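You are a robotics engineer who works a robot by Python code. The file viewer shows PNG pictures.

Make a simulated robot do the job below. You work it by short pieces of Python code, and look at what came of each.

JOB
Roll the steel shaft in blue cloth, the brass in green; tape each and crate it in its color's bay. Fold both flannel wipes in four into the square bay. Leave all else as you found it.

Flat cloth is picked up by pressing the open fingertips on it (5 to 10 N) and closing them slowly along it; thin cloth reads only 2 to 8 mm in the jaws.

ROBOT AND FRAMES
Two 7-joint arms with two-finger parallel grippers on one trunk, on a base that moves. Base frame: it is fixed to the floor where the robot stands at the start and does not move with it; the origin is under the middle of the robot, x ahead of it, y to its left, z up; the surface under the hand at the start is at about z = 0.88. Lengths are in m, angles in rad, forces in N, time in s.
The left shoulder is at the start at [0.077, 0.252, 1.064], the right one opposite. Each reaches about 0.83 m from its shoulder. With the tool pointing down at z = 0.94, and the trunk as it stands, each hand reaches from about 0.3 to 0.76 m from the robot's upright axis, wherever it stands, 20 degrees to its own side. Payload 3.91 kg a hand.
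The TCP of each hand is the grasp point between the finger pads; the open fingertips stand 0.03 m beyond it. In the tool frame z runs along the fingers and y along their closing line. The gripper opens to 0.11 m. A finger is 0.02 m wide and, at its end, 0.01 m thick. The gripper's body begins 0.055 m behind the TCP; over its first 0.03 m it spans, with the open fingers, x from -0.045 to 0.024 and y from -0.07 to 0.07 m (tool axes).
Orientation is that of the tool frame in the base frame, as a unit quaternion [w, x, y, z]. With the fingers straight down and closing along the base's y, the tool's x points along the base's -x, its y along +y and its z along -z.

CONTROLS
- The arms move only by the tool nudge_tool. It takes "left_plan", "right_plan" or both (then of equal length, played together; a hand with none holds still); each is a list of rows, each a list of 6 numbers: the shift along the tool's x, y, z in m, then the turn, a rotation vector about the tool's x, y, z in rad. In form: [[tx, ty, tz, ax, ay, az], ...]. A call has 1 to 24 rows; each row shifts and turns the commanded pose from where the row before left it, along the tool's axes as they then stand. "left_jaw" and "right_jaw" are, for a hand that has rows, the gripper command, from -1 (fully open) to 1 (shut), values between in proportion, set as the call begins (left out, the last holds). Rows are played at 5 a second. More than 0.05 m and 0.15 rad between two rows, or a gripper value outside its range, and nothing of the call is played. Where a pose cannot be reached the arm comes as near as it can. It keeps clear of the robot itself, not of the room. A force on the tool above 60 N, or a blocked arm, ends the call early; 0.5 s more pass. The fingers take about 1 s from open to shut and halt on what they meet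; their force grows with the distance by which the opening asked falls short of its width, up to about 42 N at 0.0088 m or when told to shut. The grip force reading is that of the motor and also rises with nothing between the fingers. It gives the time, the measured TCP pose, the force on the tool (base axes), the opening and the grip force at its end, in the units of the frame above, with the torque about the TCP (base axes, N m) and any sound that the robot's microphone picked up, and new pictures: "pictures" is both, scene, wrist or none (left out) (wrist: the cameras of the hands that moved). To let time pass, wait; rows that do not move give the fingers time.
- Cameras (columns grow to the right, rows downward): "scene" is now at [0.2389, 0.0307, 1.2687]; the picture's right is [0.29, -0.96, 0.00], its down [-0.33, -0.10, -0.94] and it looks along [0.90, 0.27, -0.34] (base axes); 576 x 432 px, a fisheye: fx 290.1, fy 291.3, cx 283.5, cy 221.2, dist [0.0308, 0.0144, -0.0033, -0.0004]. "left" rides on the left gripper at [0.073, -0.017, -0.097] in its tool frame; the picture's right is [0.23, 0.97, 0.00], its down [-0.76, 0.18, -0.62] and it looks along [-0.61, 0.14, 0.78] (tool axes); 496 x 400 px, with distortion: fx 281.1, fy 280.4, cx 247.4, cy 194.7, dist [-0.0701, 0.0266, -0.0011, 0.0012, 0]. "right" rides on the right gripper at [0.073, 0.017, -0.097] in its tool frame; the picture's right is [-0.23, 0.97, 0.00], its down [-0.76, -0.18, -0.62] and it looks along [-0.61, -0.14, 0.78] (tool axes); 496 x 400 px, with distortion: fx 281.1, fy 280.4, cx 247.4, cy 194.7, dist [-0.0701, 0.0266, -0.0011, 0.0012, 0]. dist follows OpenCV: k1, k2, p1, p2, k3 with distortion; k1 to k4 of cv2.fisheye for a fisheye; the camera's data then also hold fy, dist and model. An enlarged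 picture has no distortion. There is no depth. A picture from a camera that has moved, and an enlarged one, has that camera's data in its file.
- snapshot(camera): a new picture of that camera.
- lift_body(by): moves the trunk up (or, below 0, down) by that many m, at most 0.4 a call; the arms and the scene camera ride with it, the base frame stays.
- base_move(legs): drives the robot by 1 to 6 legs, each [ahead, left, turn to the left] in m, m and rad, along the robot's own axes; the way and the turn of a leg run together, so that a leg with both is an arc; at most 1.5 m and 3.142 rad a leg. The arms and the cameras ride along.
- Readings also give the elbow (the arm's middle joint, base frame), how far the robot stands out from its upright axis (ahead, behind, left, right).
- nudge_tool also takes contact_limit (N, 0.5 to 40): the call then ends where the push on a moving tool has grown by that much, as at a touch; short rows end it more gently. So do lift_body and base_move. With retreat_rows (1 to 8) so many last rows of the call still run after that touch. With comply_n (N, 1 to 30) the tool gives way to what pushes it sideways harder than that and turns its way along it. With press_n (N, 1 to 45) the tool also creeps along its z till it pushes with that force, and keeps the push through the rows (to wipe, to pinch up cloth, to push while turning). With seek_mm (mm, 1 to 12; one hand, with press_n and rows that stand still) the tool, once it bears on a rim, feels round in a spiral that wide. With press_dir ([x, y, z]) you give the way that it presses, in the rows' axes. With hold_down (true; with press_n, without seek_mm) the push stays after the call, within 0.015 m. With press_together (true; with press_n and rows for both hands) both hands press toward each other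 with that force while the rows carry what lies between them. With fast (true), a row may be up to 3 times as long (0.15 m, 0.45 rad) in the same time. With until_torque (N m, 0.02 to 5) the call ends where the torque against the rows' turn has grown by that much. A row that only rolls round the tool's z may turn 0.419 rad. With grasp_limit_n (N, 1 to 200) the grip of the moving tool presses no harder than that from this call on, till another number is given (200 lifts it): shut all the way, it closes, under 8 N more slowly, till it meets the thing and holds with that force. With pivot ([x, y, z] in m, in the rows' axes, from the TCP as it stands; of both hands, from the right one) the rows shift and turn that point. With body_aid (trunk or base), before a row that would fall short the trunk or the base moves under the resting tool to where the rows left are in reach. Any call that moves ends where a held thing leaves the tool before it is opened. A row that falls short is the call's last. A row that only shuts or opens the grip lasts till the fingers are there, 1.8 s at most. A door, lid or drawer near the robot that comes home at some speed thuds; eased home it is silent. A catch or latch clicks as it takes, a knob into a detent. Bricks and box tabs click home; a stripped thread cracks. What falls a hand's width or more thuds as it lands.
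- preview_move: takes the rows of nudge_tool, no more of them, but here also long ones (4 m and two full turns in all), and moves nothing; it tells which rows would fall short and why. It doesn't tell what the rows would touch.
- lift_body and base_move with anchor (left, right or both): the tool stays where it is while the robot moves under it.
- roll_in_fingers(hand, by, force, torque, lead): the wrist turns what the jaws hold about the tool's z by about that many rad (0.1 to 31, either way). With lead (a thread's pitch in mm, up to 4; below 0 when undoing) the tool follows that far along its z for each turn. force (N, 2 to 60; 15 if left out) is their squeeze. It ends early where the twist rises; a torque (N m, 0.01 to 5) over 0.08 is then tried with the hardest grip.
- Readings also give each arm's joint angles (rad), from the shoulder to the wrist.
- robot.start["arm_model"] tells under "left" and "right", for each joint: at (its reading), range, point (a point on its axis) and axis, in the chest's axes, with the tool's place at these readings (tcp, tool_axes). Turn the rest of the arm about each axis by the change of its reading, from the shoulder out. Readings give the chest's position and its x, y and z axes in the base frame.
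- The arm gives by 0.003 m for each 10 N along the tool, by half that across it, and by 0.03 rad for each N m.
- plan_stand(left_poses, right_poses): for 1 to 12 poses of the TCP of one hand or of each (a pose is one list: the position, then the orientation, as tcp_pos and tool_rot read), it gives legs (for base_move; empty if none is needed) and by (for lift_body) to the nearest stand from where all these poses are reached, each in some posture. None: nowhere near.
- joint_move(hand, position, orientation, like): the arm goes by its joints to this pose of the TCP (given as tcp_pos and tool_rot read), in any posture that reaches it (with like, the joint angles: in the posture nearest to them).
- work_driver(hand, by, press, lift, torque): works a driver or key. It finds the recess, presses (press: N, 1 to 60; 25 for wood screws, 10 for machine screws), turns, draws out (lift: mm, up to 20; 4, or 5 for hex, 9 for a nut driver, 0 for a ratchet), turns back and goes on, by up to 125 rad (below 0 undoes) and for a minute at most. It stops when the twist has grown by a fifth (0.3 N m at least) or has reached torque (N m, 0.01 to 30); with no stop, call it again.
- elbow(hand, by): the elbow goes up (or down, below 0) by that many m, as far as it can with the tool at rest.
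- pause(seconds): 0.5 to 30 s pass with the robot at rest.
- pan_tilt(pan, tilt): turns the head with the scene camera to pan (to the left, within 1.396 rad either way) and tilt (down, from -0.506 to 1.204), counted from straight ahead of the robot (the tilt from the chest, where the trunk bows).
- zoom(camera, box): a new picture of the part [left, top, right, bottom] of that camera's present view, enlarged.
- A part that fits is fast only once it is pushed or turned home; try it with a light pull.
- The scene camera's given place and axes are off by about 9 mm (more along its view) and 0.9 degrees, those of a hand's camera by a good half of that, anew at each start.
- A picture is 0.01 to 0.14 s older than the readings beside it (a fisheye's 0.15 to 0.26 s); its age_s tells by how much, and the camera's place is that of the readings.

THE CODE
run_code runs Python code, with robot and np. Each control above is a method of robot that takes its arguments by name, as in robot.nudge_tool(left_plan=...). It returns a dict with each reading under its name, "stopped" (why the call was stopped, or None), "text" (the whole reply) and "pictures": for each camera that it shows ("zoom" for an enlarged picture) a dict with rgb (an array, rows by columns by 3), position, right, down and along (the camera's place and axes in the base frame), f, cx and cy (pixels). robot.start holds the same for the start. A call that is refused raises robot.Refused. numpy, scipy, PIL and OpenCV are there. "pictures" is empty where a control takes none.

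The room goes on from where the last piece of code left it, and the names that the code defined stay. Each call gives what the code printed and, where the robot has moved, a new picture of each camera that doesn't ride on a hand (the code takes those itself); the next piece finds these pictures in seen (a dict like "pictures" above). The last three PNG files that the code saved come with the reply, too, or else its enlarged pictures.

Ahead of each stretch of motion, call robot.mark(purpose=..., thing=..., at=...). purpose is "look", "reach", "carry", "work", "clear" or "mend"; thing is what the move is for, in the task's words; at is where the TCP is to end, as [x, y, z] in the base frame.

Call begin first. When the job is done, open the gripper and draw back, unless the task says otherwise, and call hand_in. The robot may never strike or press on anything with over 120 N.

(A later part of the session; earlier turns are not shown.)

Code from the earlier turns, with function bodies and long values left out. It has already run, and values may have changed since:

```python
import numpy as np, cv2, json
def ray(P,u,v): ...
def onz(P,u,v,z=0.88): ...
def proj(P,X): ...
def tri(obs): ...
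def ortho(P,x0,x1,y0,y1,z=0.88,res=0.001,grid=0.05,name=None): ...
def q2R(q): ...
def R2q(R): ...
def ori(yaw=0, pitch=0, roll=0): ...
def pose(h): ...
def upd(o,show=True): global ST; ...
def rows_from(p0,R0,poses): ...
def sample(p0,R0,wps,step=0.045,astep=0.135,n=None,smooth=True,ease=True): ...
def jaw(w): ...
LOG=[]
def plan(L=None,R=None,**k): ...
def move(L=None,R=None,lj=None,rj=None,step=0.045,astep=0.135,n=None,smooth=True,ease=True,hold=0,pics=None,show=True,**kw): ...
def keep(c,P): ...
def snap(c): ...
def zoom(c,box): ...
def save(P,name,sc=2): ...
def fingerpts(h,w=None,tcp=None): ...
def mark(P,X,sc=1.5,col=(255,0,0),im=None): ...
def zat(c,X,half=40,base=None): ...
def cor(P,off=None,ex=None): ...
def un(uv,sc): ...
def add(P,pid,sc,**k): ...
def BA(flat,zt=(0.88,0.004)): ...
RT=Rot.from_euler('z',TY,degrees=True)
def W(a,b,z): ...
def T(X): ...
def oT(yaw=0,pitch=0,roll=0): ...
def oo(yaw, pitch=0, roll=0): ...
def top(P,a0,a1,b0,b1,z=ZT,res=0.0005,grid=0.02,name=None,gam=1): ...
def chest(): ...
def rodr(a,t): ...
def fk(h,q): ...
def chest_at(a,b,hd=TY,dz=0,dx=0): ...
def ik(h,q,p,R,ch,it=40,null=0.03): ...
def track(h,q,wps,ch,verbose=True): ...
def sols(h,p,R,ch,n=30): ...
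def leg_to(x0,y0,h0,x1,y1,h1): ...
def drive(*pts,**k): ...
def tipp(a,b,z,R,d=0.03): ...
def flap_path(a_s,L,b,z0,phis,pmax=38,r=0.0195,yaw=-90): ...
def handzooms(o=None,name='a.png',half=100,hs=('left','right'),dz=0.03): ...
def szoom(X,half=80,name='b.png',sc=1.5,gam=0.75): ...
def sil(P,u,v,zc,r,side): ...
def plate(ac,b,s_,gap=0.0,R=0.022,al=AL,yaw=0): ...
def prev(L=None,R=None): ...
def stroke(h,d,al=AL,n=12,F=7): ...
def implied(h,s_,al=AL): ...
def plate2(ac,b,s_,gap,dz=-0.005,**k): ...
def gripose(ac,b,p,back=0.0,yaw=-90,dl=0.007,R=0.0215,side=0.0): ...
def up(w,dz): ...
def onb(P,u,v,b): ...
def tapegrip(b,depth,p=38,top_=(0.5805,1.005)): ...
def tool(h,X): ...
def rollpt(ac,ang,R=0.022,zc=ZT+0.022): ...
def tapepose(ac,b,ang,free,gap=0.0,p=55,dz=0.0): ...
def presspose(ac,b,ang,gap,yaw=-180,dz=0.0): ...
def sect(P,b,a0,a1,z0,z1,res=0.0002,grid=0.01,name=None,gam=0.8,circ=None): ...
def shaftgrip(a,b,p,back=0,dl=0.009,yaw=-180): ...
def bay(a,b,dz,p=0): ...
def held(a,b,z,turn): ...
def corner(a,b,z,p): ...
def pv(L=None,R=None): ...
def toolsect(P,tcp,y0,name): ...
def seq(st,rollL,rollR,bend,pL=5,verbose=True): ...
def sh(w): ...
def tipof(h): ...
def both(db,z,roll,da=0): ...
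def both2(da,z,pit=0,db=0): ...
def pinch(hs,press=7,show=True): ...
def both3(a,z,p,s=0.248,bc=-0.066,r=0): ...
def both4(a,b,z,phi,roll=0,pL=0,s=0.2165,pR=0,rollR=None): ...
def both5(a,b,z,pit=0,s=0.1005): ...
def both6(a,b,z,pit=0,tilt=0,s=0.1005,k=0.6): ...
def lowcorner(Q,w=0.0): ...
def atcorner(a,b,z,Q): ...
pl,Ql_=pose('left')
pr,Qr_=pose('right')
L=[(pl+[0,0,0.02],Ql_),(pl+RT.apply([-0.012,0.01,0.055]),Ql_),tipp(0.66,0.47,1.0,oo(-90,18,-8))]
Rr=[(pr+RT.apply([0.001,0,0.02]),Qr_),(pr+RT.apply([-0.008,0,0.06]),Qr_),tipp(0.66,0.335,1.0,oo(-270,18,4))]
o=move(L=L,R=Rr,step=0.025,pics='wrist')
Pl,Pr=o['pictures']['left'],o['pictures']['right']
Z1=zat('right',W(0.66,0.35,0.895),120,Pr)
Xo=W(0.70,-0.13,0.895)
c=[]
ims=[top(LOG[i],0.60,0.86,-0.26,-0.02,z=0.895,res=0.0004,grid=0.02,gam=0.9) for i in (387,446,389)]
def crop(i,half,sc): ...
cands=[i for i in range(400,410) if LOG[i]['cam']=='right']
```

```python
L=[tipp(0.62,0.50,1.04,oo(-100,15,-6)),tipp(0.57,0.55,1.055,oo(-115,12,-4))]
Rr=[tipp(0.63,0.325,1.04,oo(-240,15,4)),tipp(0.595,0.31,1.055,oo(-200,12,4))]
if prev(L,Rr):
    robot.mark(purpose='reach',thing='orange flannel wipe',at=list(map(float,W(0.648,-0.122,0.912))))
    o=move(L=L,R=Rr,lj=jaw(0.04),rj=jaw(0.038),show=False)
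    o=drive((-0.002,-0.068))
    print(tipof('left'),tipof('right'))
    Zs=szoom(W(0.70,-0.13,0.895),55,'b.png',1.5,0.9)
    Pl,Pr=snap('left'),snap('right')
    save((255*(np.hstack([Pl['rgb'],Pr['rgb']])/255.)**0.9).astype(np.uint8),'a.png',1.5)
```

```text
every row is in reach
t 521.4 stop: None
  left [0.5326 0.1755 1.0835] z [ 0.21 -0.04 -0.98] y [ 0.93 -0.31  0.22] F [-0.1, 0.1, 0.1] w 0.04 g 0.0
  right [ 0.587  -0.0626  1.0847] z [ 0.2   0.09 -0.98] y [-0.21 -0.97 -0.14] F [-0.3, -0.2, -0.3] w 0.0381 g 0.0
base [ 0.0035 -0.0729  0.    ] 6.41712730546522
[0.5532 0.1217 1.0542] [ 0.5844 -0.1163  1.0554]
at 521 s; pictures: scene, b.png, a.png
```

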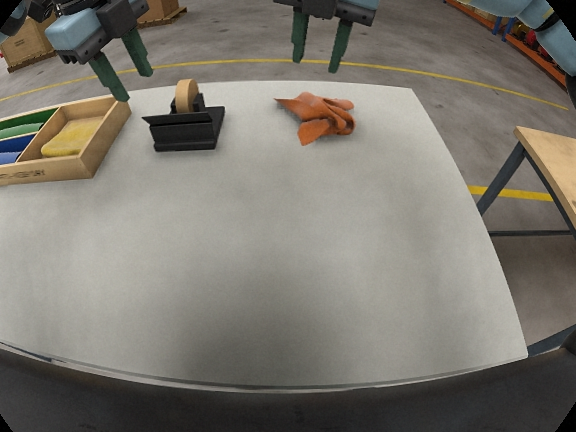

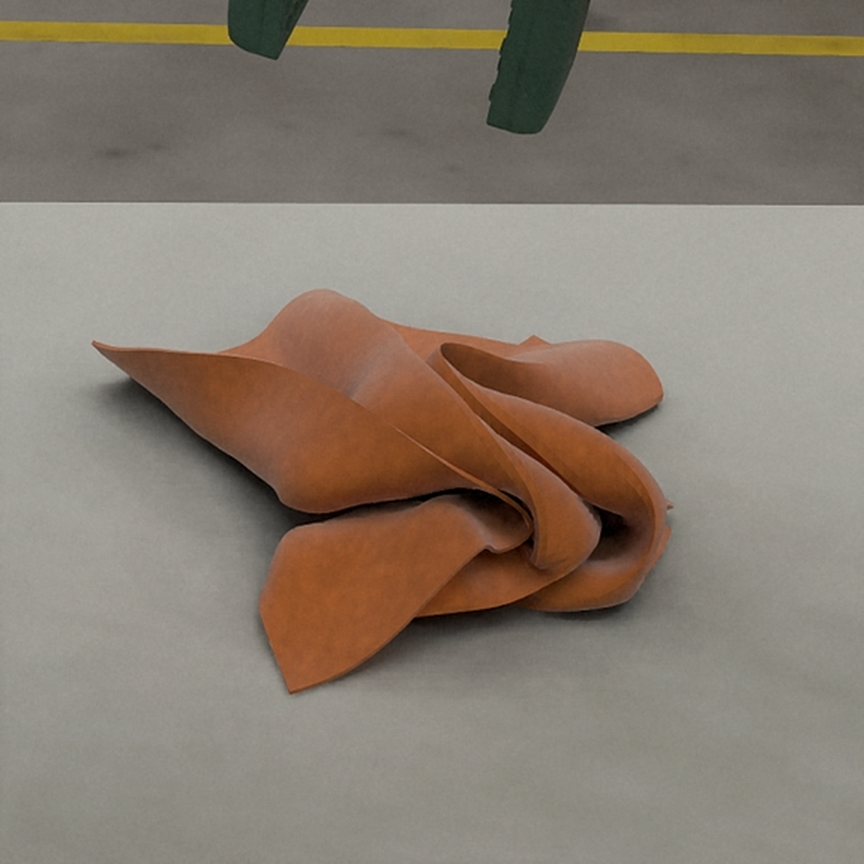

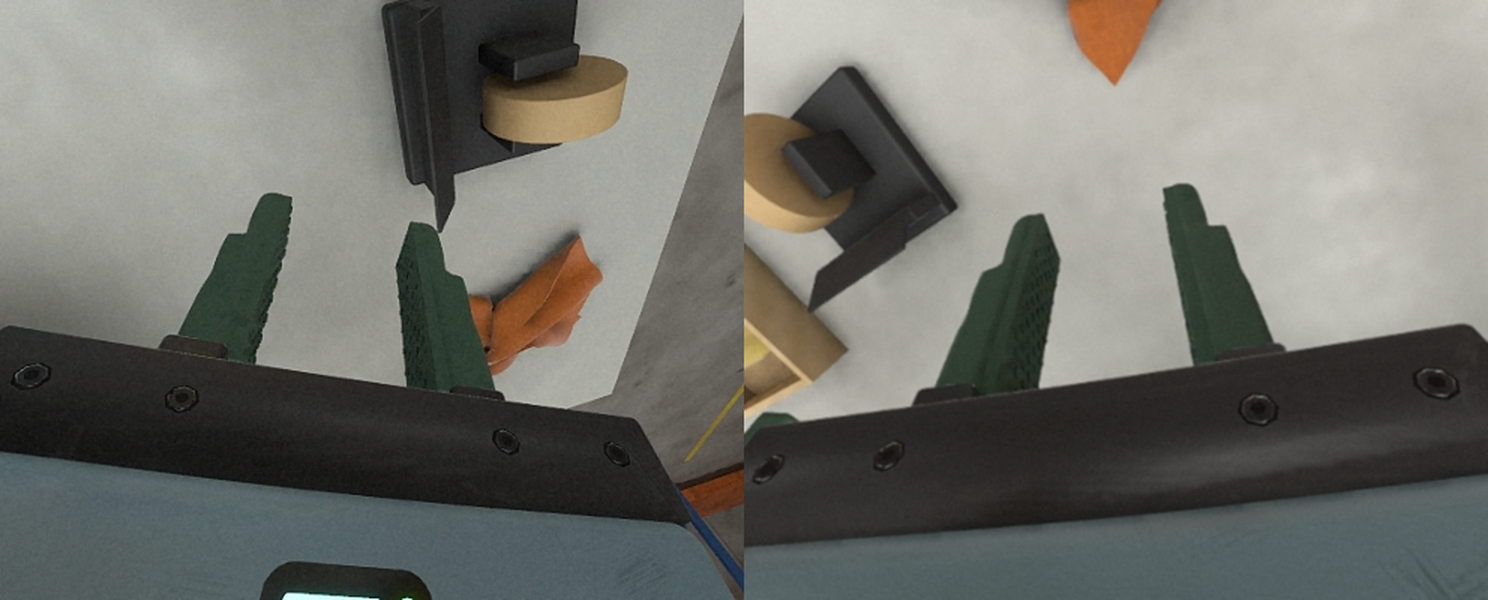

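```python
Rr=[tipp(0.625,-0.12,0.985,oo(-200,5,1)),tipp(0.646,-0.123,0.925,oo(-200,0,0))]
if prev(None,Rr+[tipp(0.648,-0.123,0.88,oo(-200,0,0))]):
    o=move(R=Rr,pics='wrist')
    Pr=o['pictures']['right']
    a_=top(Pr,0.59,0.71,-0.19,-0.07,z=0.885,res=0.0002,grid=0.01,gam=0.8);b_=top(Zs,0.59,0.71,-0.19,-0.07,z=0.885,res=0.0002,grid=0.01,gam=0.8)
    save(np.hstack([a_,b_]),'a.png',1);save(Pr,'r.png',1.5);print(tipof('right'))
```

```text
every row is in reach
t 523.3 stop: None
  left [0.5325 0.175  1.0836] z [ 0.21 -0.04 -0.98] y [ 0.93 -0.31  0.22] F [-0.1, 0.4, 0.3] w 0.04 g 0.1
  right [ 0.6548 -0.0603  0.9558] z [ 0.  0. -1.] y [-0.25 -0.97 -0.  ] F [-0.4, -0.5, 0.1] w 0.0381 g 0.0
  > right joints allow a turn about the tool's z of: [1.745, -4.014]
[ 0.6461 -0.1227  0.9258]
at 523 s; pictures: scene, a.png, r.png
```

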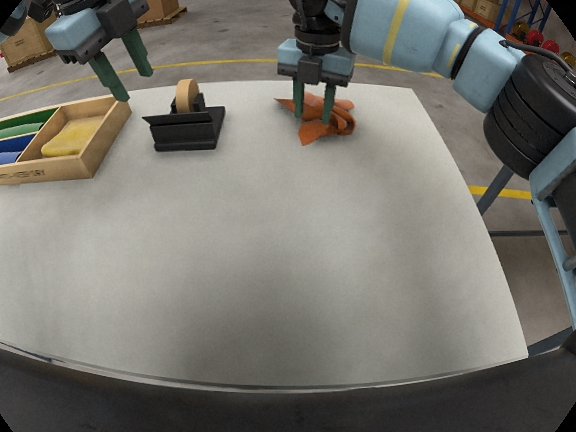

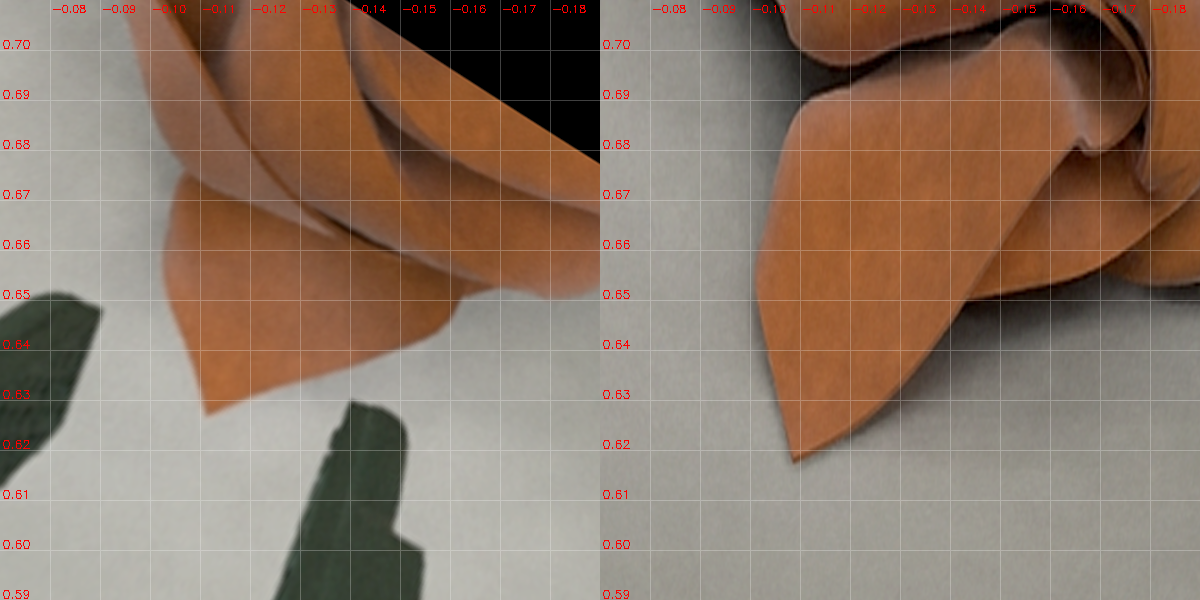

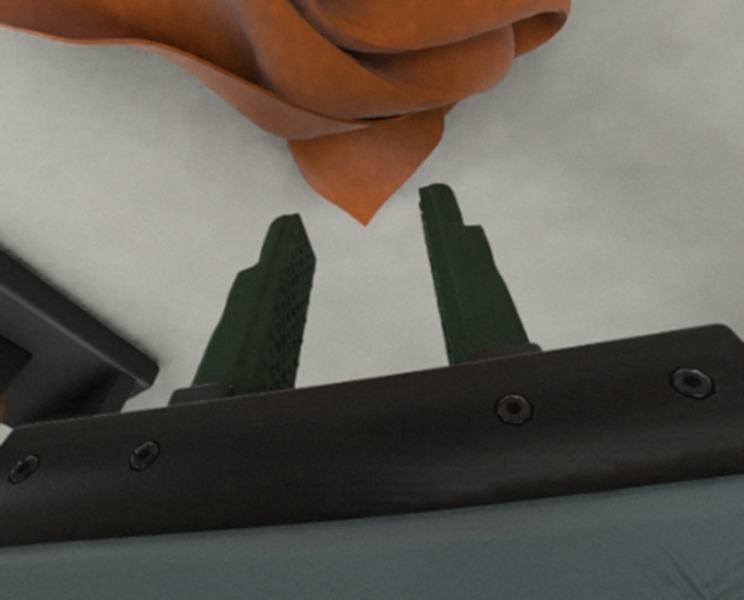

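```python
o=move(R=[tipp(0.645,-0.123,0.90,oo(-200,0,0)),tipp(0.645,-0.123,0.8855,oo(-200,0,0))],step=0.012,contact_limit=6,show=False)
print(o['stopped'],tipof('right'))
robot.mark(purpose='work',thing='orange flannel wipe',at=list(map(float,W(0.645,-0.123,0.912))))
o=pinch(['right'],press=5)
if o: handzooms(o,'a.png',100,hs=('right',))
Zs=szoom(W(0.68,-0.12,0.895),55,'b.png',1.4,0.9)
```

```text
None [ 0.6456 -0.1233  0.8854]
t 526.9 stop: None
  left [0.5325 0.175  1.0838] z [ 0.21 -0.04 -0.98] y [ 0.93 -0.31  0.22] F [0.1, 0.3, 0.2] w 0.04 g 0.2
  right [ 0.6543 -0.0603  0.911 ] z [-0. -0. -1.] y [-0.25 -0.97  0.  ] F [-0.6, -0.5, 6.4] w 0.0379 g 0.1
  > right joints allow a turn about the tool's z of: [1.745, -4.189]
[array([ 0.6455, -0.1228,  0.881 ])]
t 530.9 stop: None
  left [0.5325 0.1751 1.0837] z [ 0.21 -0.04 -0.98] y [ 0.93 -0.31  0.22] F [0.1, 0.2, 0.4] w 0.04 g 0.1
  right [ 0.6541 -0.0602  0.911 ] z [-0.01 -0.   -1.  ] y [-0.25 -0.97  0.  ] F [-0.9, -0.7, 4.4] w 0.0042 g 15.5
  > right joints allow a turn about the tool's z of: [1.745, -4.189]
at 531 s; pictures: scene, a.png, b.png
```

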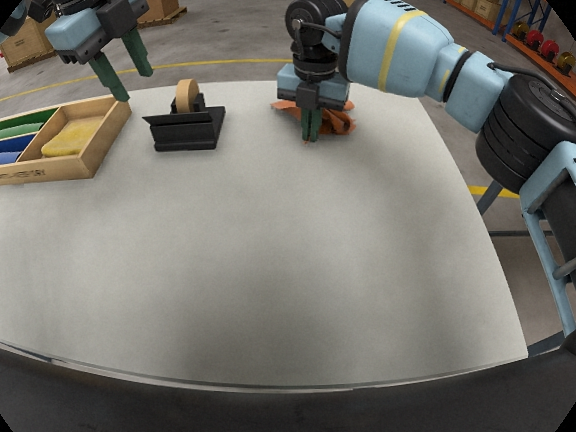

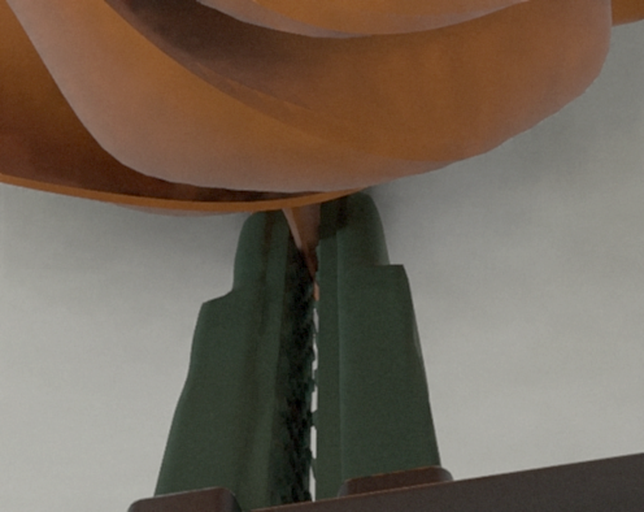

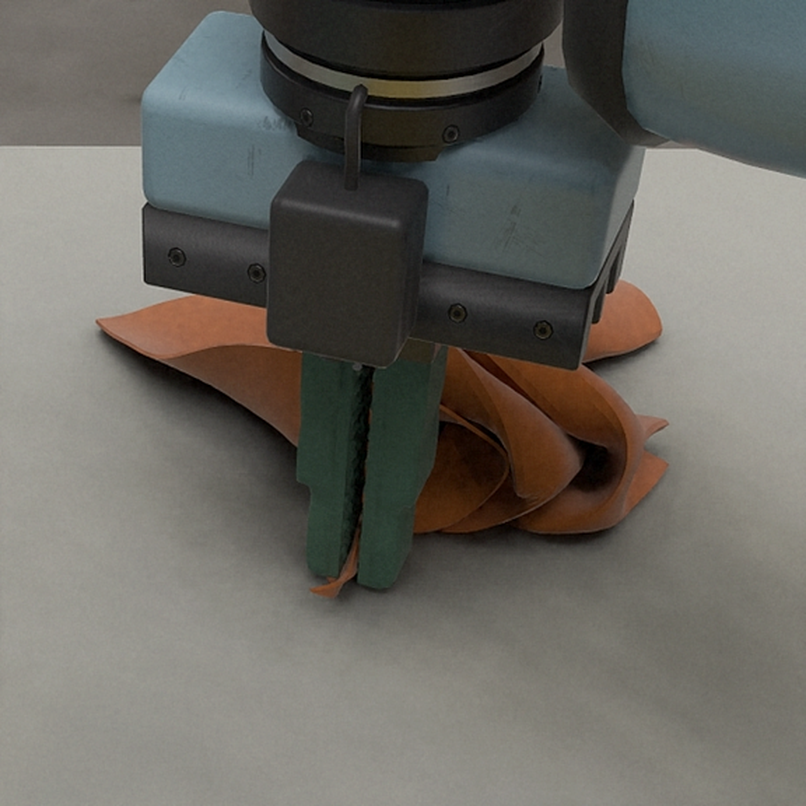

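```python
Rr=[tipp(0.635,-0.122,0.895,oo(-200,0,0)),tipp(0.55,-0.135,0.90,oo(-190,3,0)),tipp(0.455,-0.155,0.90,oo(-180,5,0))]
if prev(None,Rr):
    robot.mark(purpose='work',thing='orange flannel wipe',at=list(map(float,Rr[-1][0])))
    o=move(R=Rr,rj=1,step=0.018,grasp_limit_n=25,pics='wrist')
    Pr=o['pictures']['right'];Pl=snap('left')
    save((255*(np.hstack([Pl['rgb'],Pr['rgb']])/255.)**0.9).astype(np.uint8),'a.png',1.5)
    Zs=szoom(W(0.58,-0.12,0.895),85,'b.png',1.5,0.9)
```

```text
every row is in reach
t 534.0 stop: None
  left [0.5328 0.1753 1.0834] z [ 0.21 -0.04 -0.98] y [ 0.93 -0.31  0.22] F [-0.3, 0.2, 0.4] w 0.04 g 0.1
  right [ 0.4651 -0.1115  0.927 ] z [ 0.09  0.   -1.  ] y [ 0.09 -1.    0.  ] F [-0.4, 0.0, 0.0] w 0.0035 g 26.6
  > right joints allow a turn about the tool's z of: [1.396, -4.363]
at 534 s; pictures: scene, a.png, b.png
```

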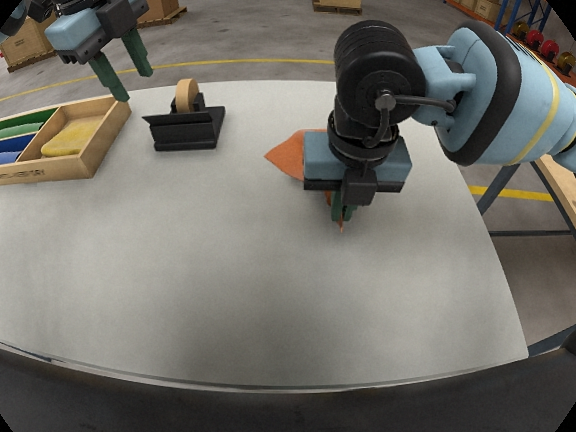

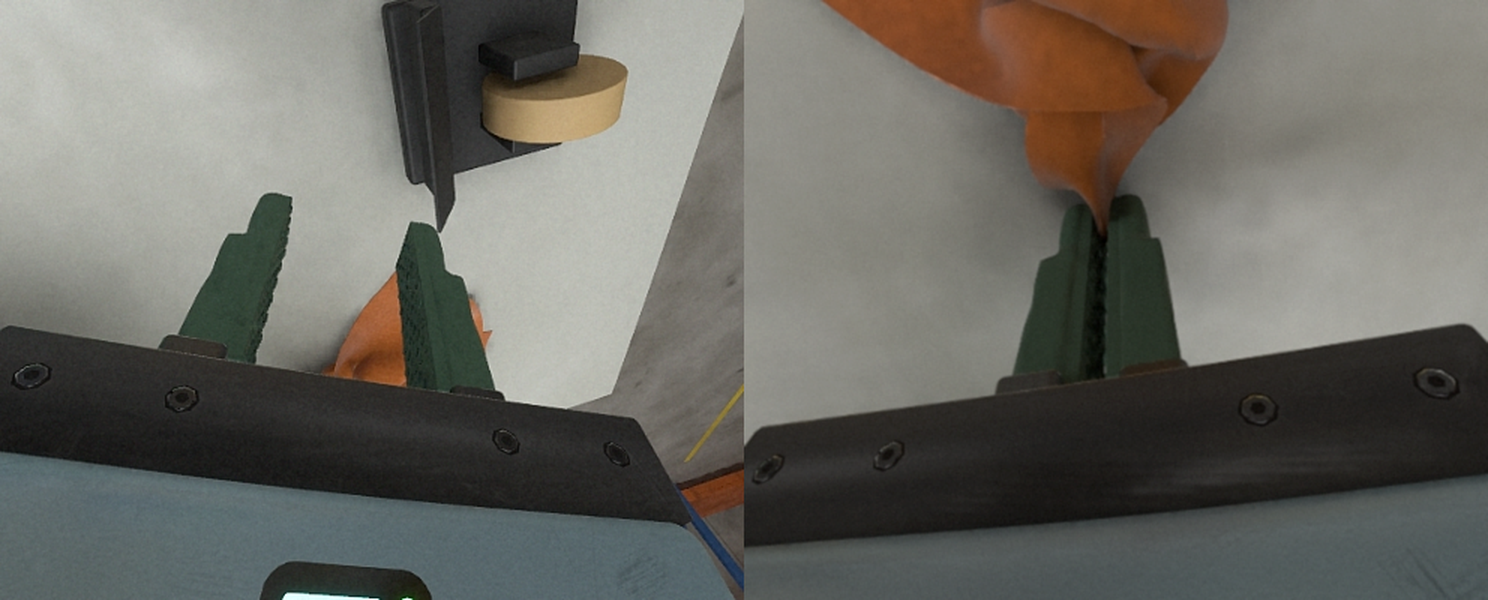

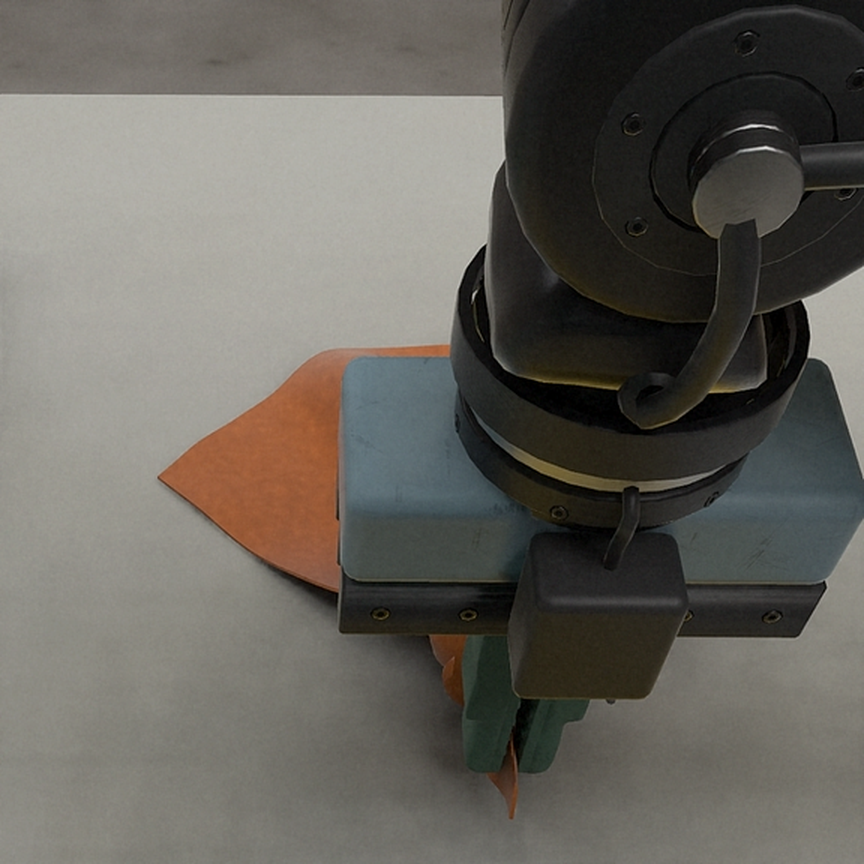

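```python
top(Zs,0.52,0.66,-0.14,0.0,z=0.884,res=0.0002,grid=0.01,gam=0.8,name='b.png')
Lt=T(onz(cor(Zs),*un((159,479),1.5),0.883));print(Lt)
c0=(Lt[0]+0.005,Lt[1]-0.028)
L=[tipp(0.57,0.02,1.01,oo(-102,6,-2)),tipp(c0[0]-0.002,c0[1]+0.012,0.95,oo(-92,1,0)),tipp(*c0,0.918,oo(-90,0,0))]
if prev(L+[tipp(*c0,0.88,oo(-90,0,0))],None):
    robot.mark(purpose='reach',thing='orange flannel wipe',at=list(map(float,W(*c0,0.914))))
    o=move(L=L,pics='wrist')
    Pl=o['pictures']['left'];top(Pl,0.52,0.66,-0.14,0.0,z=0.884,res=0.0002,grid=0.01,gam=0.8,name='a.png');save(Pl,'l.png',1.5);print(tipof('left'))
```

```text
[ 0.5896 -0.0429  0.883 ]
every row is in reach
t 535.9 stop: None
  left [ 0.5979 -0.0143  0.9476] z [-0.  0. -1.] y [ 1.    0.09 -0.  ] F [0.2, -0.2, 0.0] w 0.04 g 0.1
  right [ 0.4654 -0.1113  0.9273] z [ 0.09  0.   -1.  ] y [ 0.09 -1.    0.  ] F [-0.6, -0.2, -0.3] w 0.0035 g 26.0
  > left joints allow a turn about the tool's z of: [2.443, -3.665]
[ 0.5937 -0.0714  0.9176]
at 536 s; pictures: scene, b.png, a.png, l.png
```

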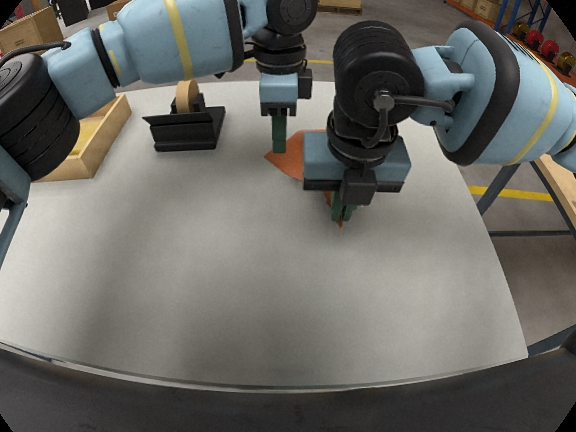

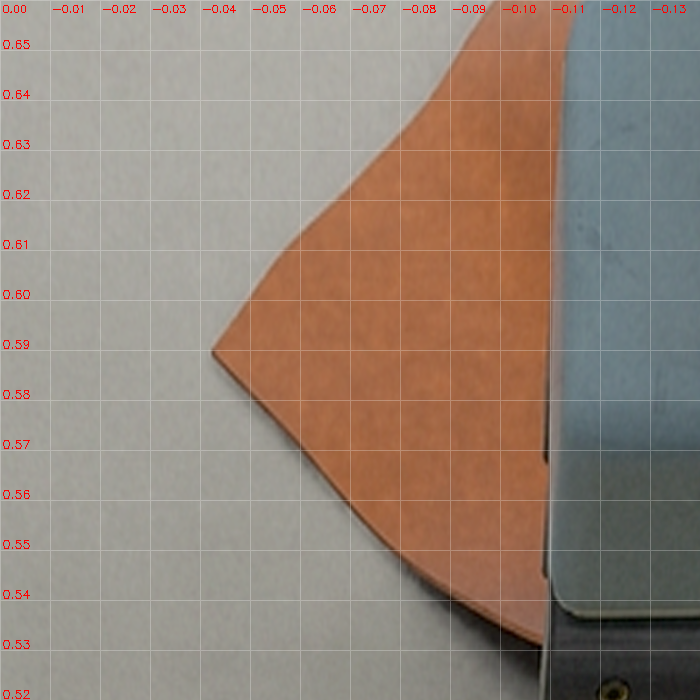

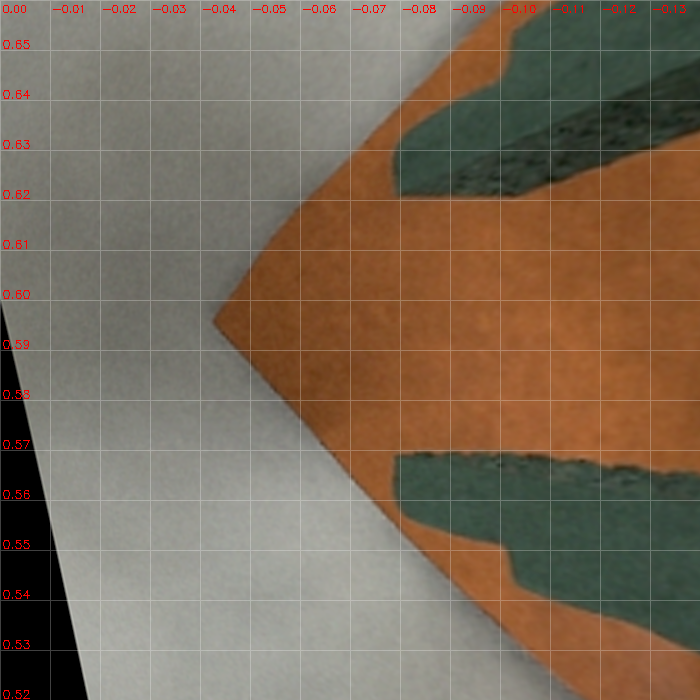

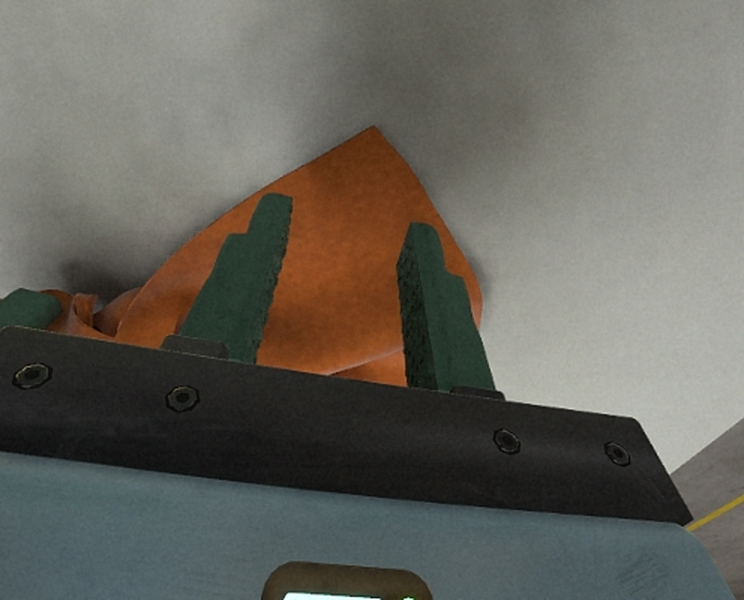

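```python
o=move(L=[tipp(0.5965,-0.0695,0.888,oo(-90,0,0))],step=0.012,contact_limit=6,show=False)
robot.mark(purpose='work',thing='orange flannel wipe',at=list(map(float,W(0.5965,-0.0695,0.914))))
o=pinch(['left'],press=6)
if o: handzooms(o,'a.png',110,hs=('left',))
```

```text
t 538.7 stop: None
  left [ 0.6009 -0.0123  0.9148] z [ 0. -0. -1.] y [1.  0.1 0. ] F [-1.0, 0.9, 6.6] w 0.04 g 0.1
  right [ 0.4651 -0.1113  0.9273] z [ 0.09  0.   -1.  ] y [ 0.09 -1.    0.  ] F [-0.4, -0.3, -0.4] w 0.0035 g 26.3
  > left joints allow a turn about the tool's z of: [2.443, -3.491]
[array([ 0.5971, -0.07  ,  0.8848])]
t 542.9 stop: None
  left [ 0.6011 -0.0121  0.9148] z [ 0.01 -0.01 -1.  ] y [0.99 0.1  0.01] F [-0.3, 0.1, 5.8] w 0.0022 g 17.1
  right [ 0.4652 -0.1113  0.9274] z [ 0.09  0.   -1.  ] y [ 0.09 -1.    0.  ] F [-0.5, 0.0, -0.4] w 0.0035 g 26.3
  > left joints allow a turn about the tool's z of: [2.443, -3.491]
at 543 s; pictures: scene, a.png
```

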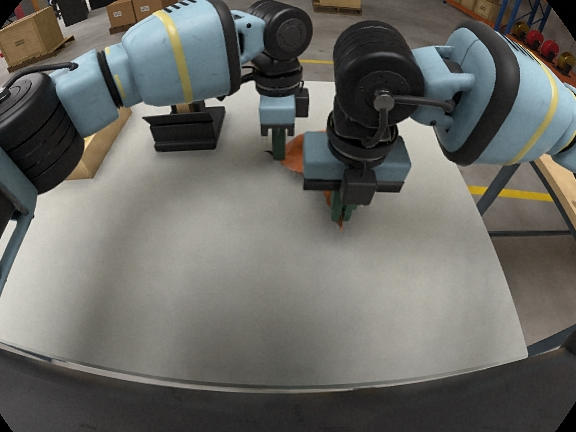

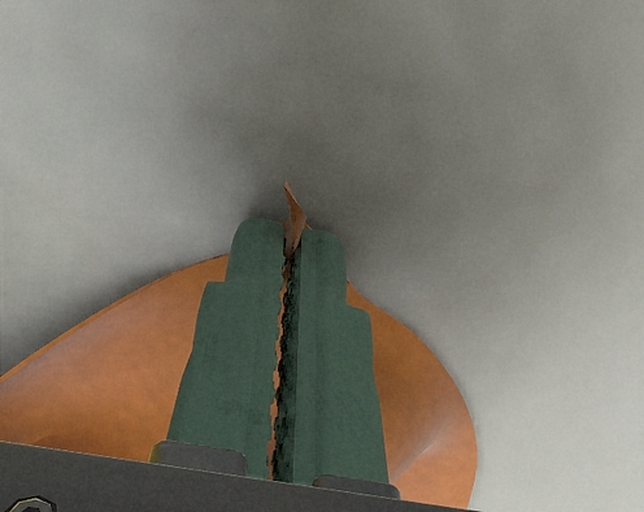

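```python
L=[tipp(0.598,-0.066,0.93,oo(-92,2,0)),tipp(0.61,-0.045,1.03,oo(-92,14,-2)),tipp(0.64,-0.025,1.14,oo(-90,27,-4))]
Rr=[tipp(0.46,-0.165,0.945,oo(-168,6,0)),tipp(0.54,-0.205,1.04,oo(-125,16,2)),tipp(0.64,-0.225,1.14,oo(-90,27,4))]
if prev(L,Rr):
    robot.mark(purpose='work',thing='orange flannel wipe',at=list(map(float,L[-1][0])))
    o=move(L=L,R=Rr,lj=1,rj=1,step=0.02,grasp_limit_n=25,pics='wrist')
    Pl,Pr=o['pictures']['left'],o['pictures']['right']
    save((255*(np.hstack([Pl['rgb'],Pr['rgb']])/255.)**0.7).astype(np.uint8),'a.png',1.5)
    Zs=szoom(W(0.64,-0.125,1.0),110,'b.png',1.3)
```

```text
every row is in reach
t 547.2 stop: None
  left [0.6273 0.0356 1.1635] z [ 0.45 -0.02 -0.89] y [0.89 0.07 0.45] F [0.3, -0.7, 0.0] w 0.0021 g 26.2
  right [ 0.6449 -0.1658  1.1662] z [ 0.44  0.12 -0.89] y [0.89 0.08 0.46] F [-0.5, 0.6, -0.2] w 0.0034 g 25.7
  > left joints allow a turn about the tool's z of: [2.269, -3.665]
  > right joints allow a turn about the tool's z of: [3.665, -2.269]
at 549 s; pictures: scene, a.png, b.png
```

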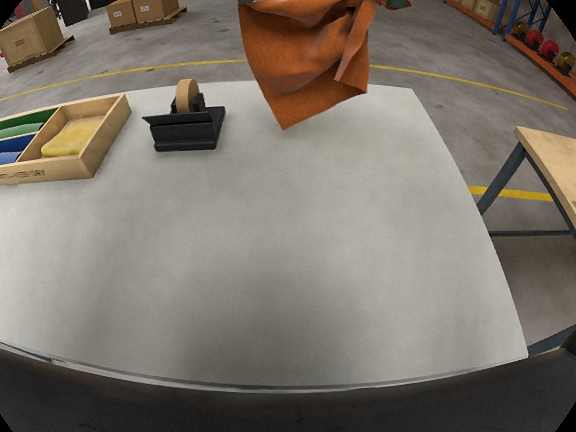

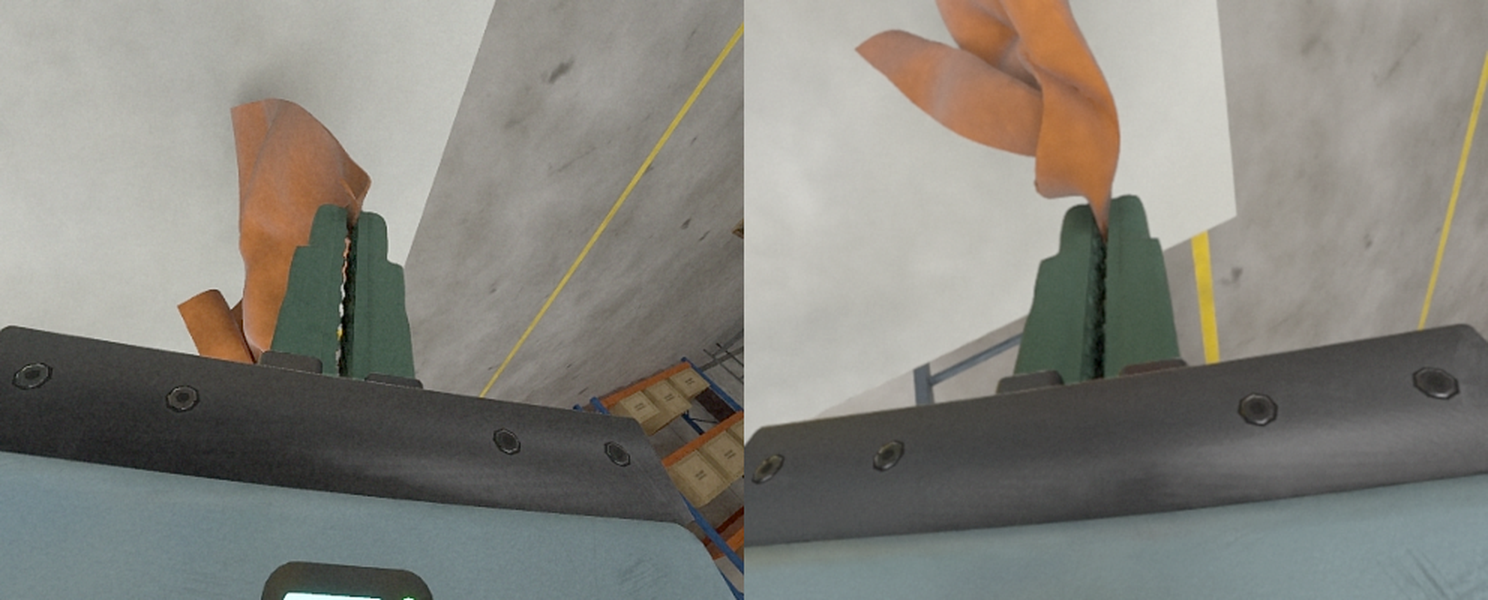

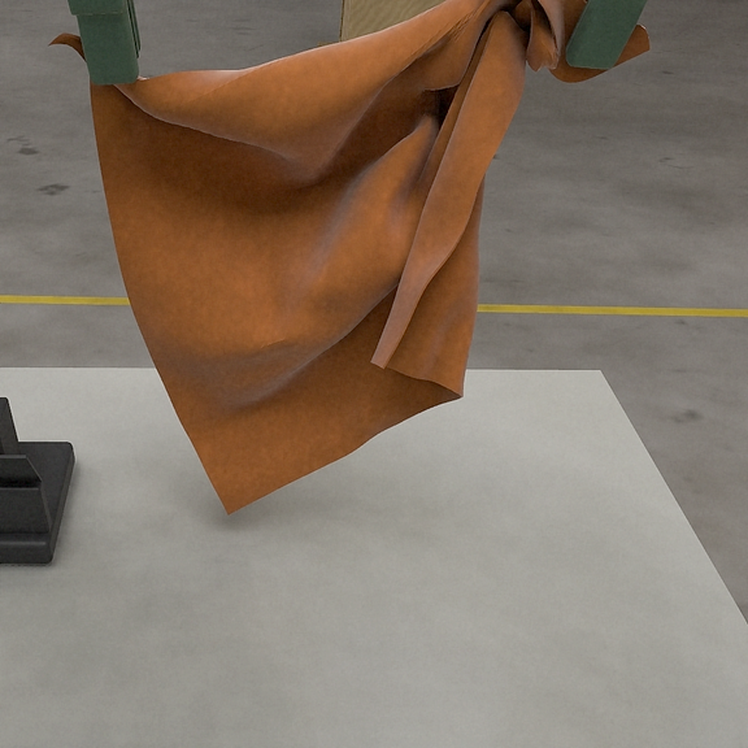

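```python
robot.mark(purpose='look',thing='orange flannel wipe',at=list(map(float,pose('right')[0])))
o=upd(robot.pan_tilt(pan=0,tilt=0.75),False)
Zs=szoom(W(0.64,-0.19,1.12),40,'b.png',1.7,0.65)
Z2=zoom('right',[90,0,290,170]);save((255*(Z2['rgb']/255.)**0.8).astype(np.uint8),'a.png',2)
szoom(W(0.64,-0.125,1.04),100,'c.png',1.4,0.7);
```

```text
at 550 s; pictures: scene, b.png, a.png, c.png
```

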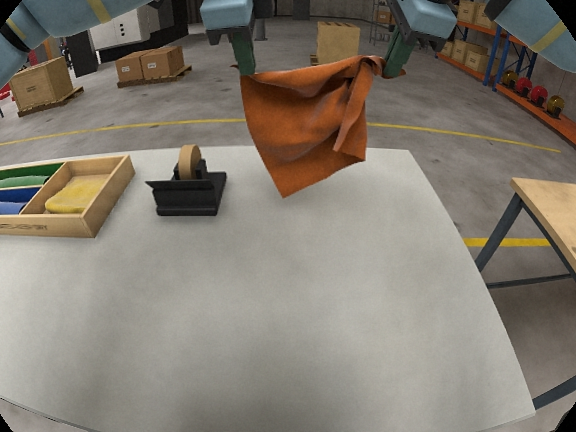

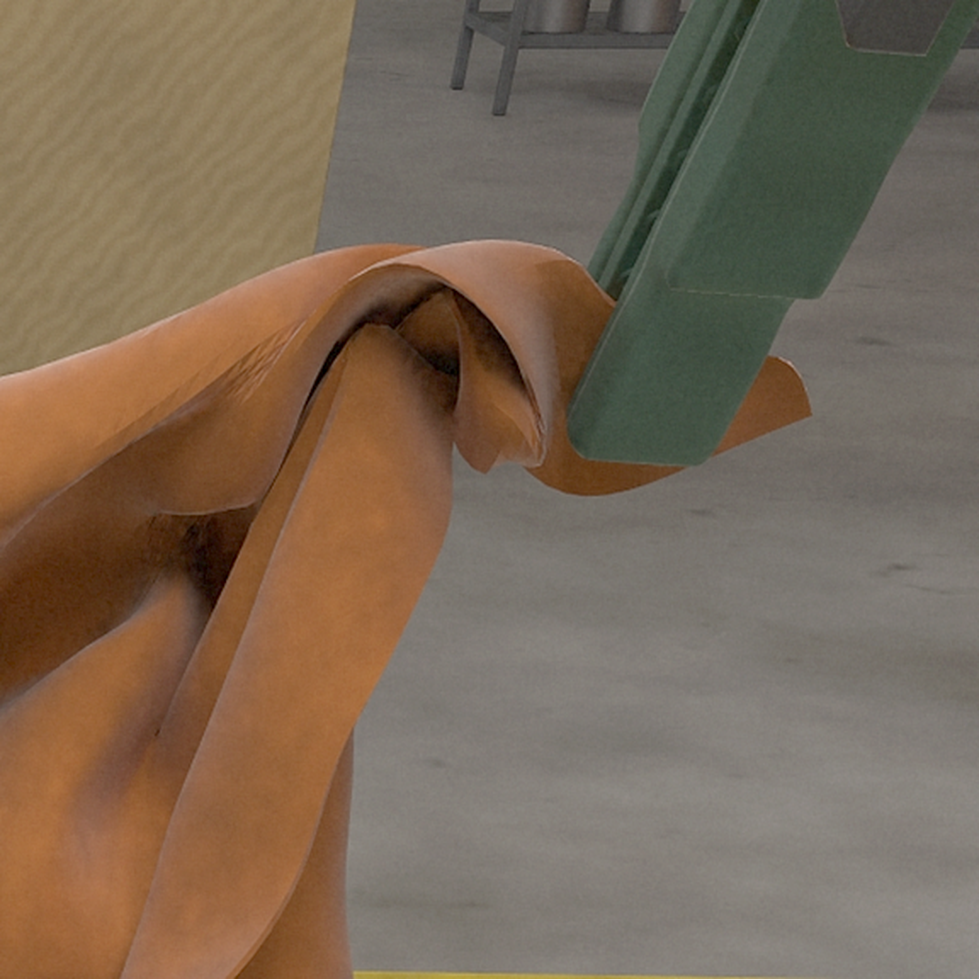

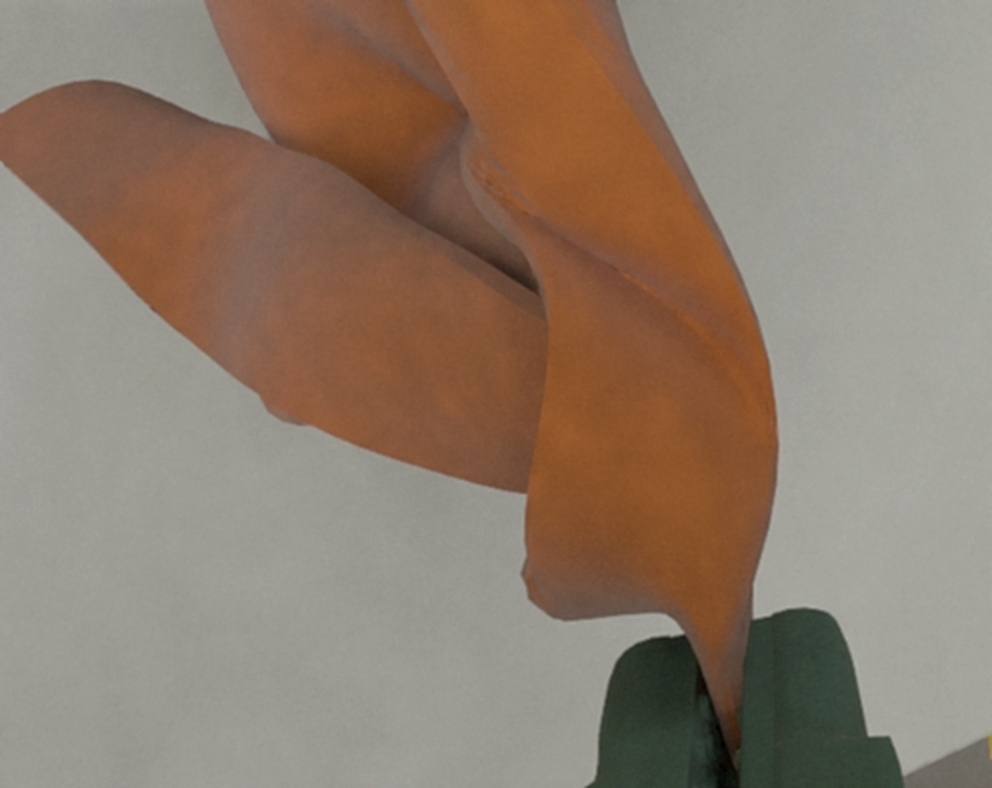

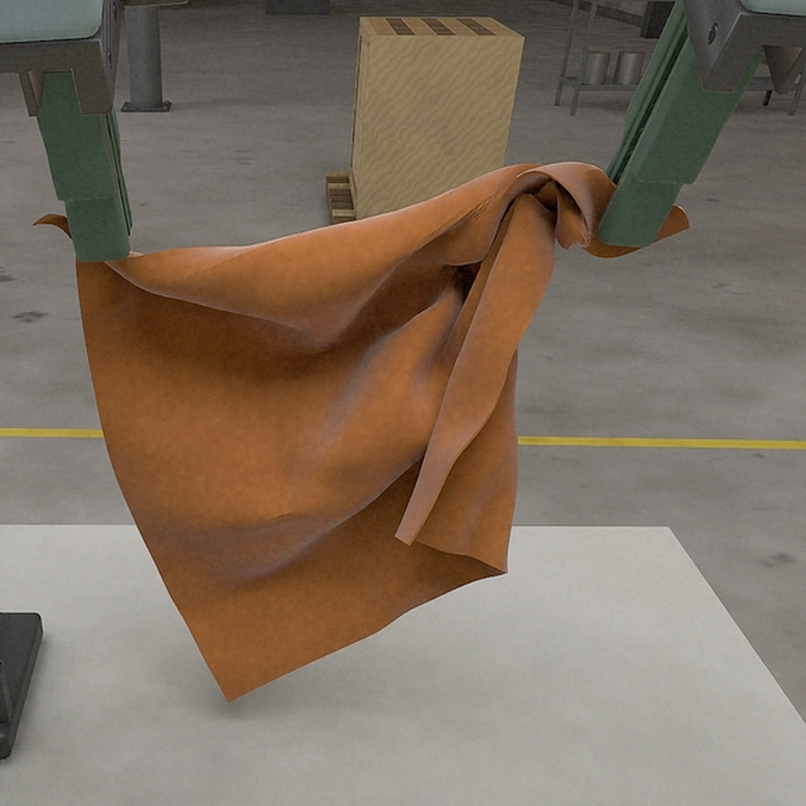

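```python
def both7(a,z,p,s,bc=-0.125,r=4,dz=0): return tipp(a,bc+s/2,z+dz,oo(-90,p,-r)),tipp(a,bc-s/2,z-dz,oo(-90,p,r))
l,r=both7(0.64,1.14,27,0.232)
robot.mark(purpose='work',thing='orange flannel wipe',at=list(map(float,r[0])))
o=move(L=[l],R=[r],n=8,contact_limit=4,pics='wrist')
print(tipof('left'),tipof('right'))
Zs=szoom(W(0.64,-0.19,1.12),40,'b.png',1.5,0.65)
szoom(W(0.64,-0.125,1.04),100,'c.png',1.4,0.7);
```

```text
t 551.8 stop: stopped in row 5 (right hand): the force on the tool changed by as much as was asked; the commanded pose now lies on the row's line, as far along as the tool got
  left [0.6261 0.0421 1.1647] z [ 0.45 -0.03 -0.89] y [0.89 0.08 0.45] F [0.3, -3.4, 0.4] w 0.0021 g 26.1
  right [ 0.6452 -0.1708  1.1658] z [ 0.44  0.12 -0.89] y [0.89 0.09 0.45] F [-0.9, 3.1, -0.6] w 0.0034 g 25.1
  > left joints allow a turn about the tool's z of: [2.269, -3.665]
  > right joints allow a turn about the tool's z of: [3.665, -2.269]
  > stopped in row 5 (right hand): the force on the tool changed by as much as was asked; the commanded pose now lies on the row's line, as far along as the tool got
[ 0.6406 -0.0202  1.1379] [ 0.6394 -0.2294  1.1392]
at 553 s; pictures: scene, b.png, c.png
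```

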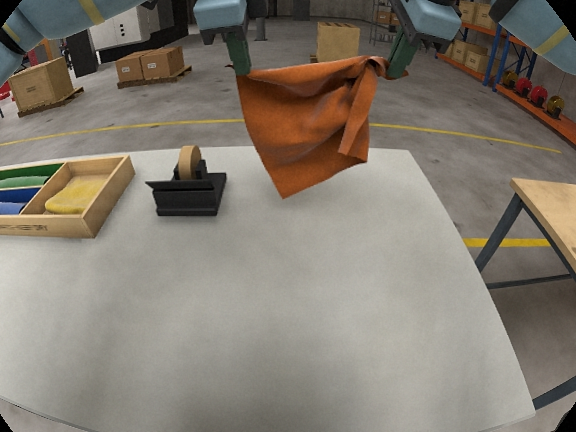

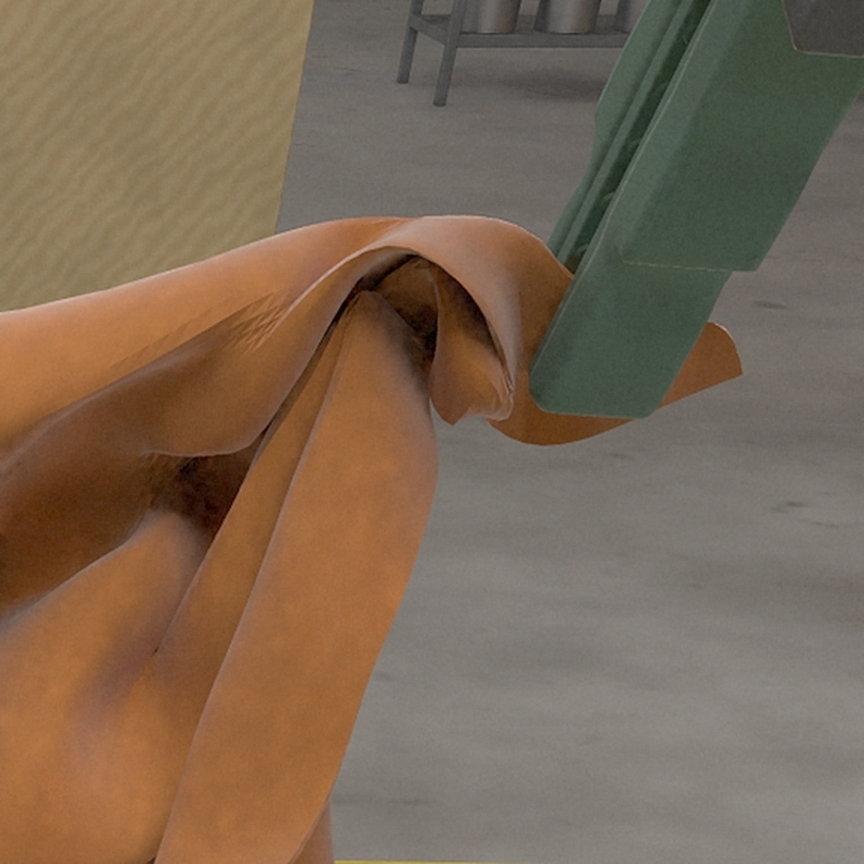

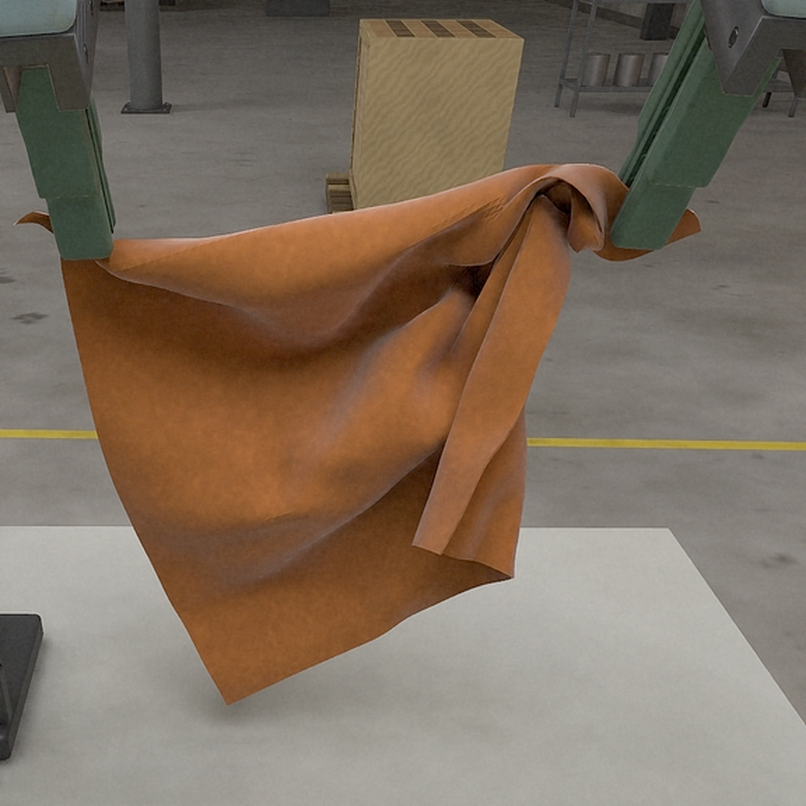

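```python
L=[tipp(0.635,-0.06,1.11,oo(-90,25,-14)),tipp(0.63,-0.075,1.06,oo(-90,22,-18))]
Rr=[tipp(0.635,-0.205,1.16,oo(-90,24,10)),tipp(0.63,-0.19,1.18,oo(-90,22,28))]
if prev(L,Rr):
    robot.mark(purpose='work',thing='orange flannel wipe',at=list(map(float,Rr[-1][0])))
    o=move(L=L,R=Rr,step=0.03,pics='wrist')
    Pl,Pr=o['pictures']['left'],o['pictures']['right']
    save((255*(np.hstack([Pl['rgb'],Pr['rgb']])/255.)**0.7).astype(np.uint8),'a.png',1.5)
    Zs=szoom(W(0.63,-0.16,1.15),42,'b.png',1.5,0.65)
    szoom(W(0.63,-0.125,1.05),105,'c.png',1.4,0.7);
```

```text
every row is in reach
t 554.8 stop: None
  left [ 0.6234 -0.0049  1.0866] z [ 0.39 -0.27 -0.88] y [0.92 0.09 0.38] F [-0.1, -0.1, 0.6] w 0.0021 g 25.6
  right [ 0.6367 -0.1449  1.2044] z [ 0.29  0.49 -0.82] y [0.92 0.09 0.38] F [-0.4, 0.2, -0.8] w 0.0034 g 24.8
  > left joints allow a turn about the tool's z of: [2.443, -3.491]
  > right joints allow a turn about the tool's z of: [3.84, -2.094]
at 558 s; pictures: scene, a.png, b.png, c.png
```

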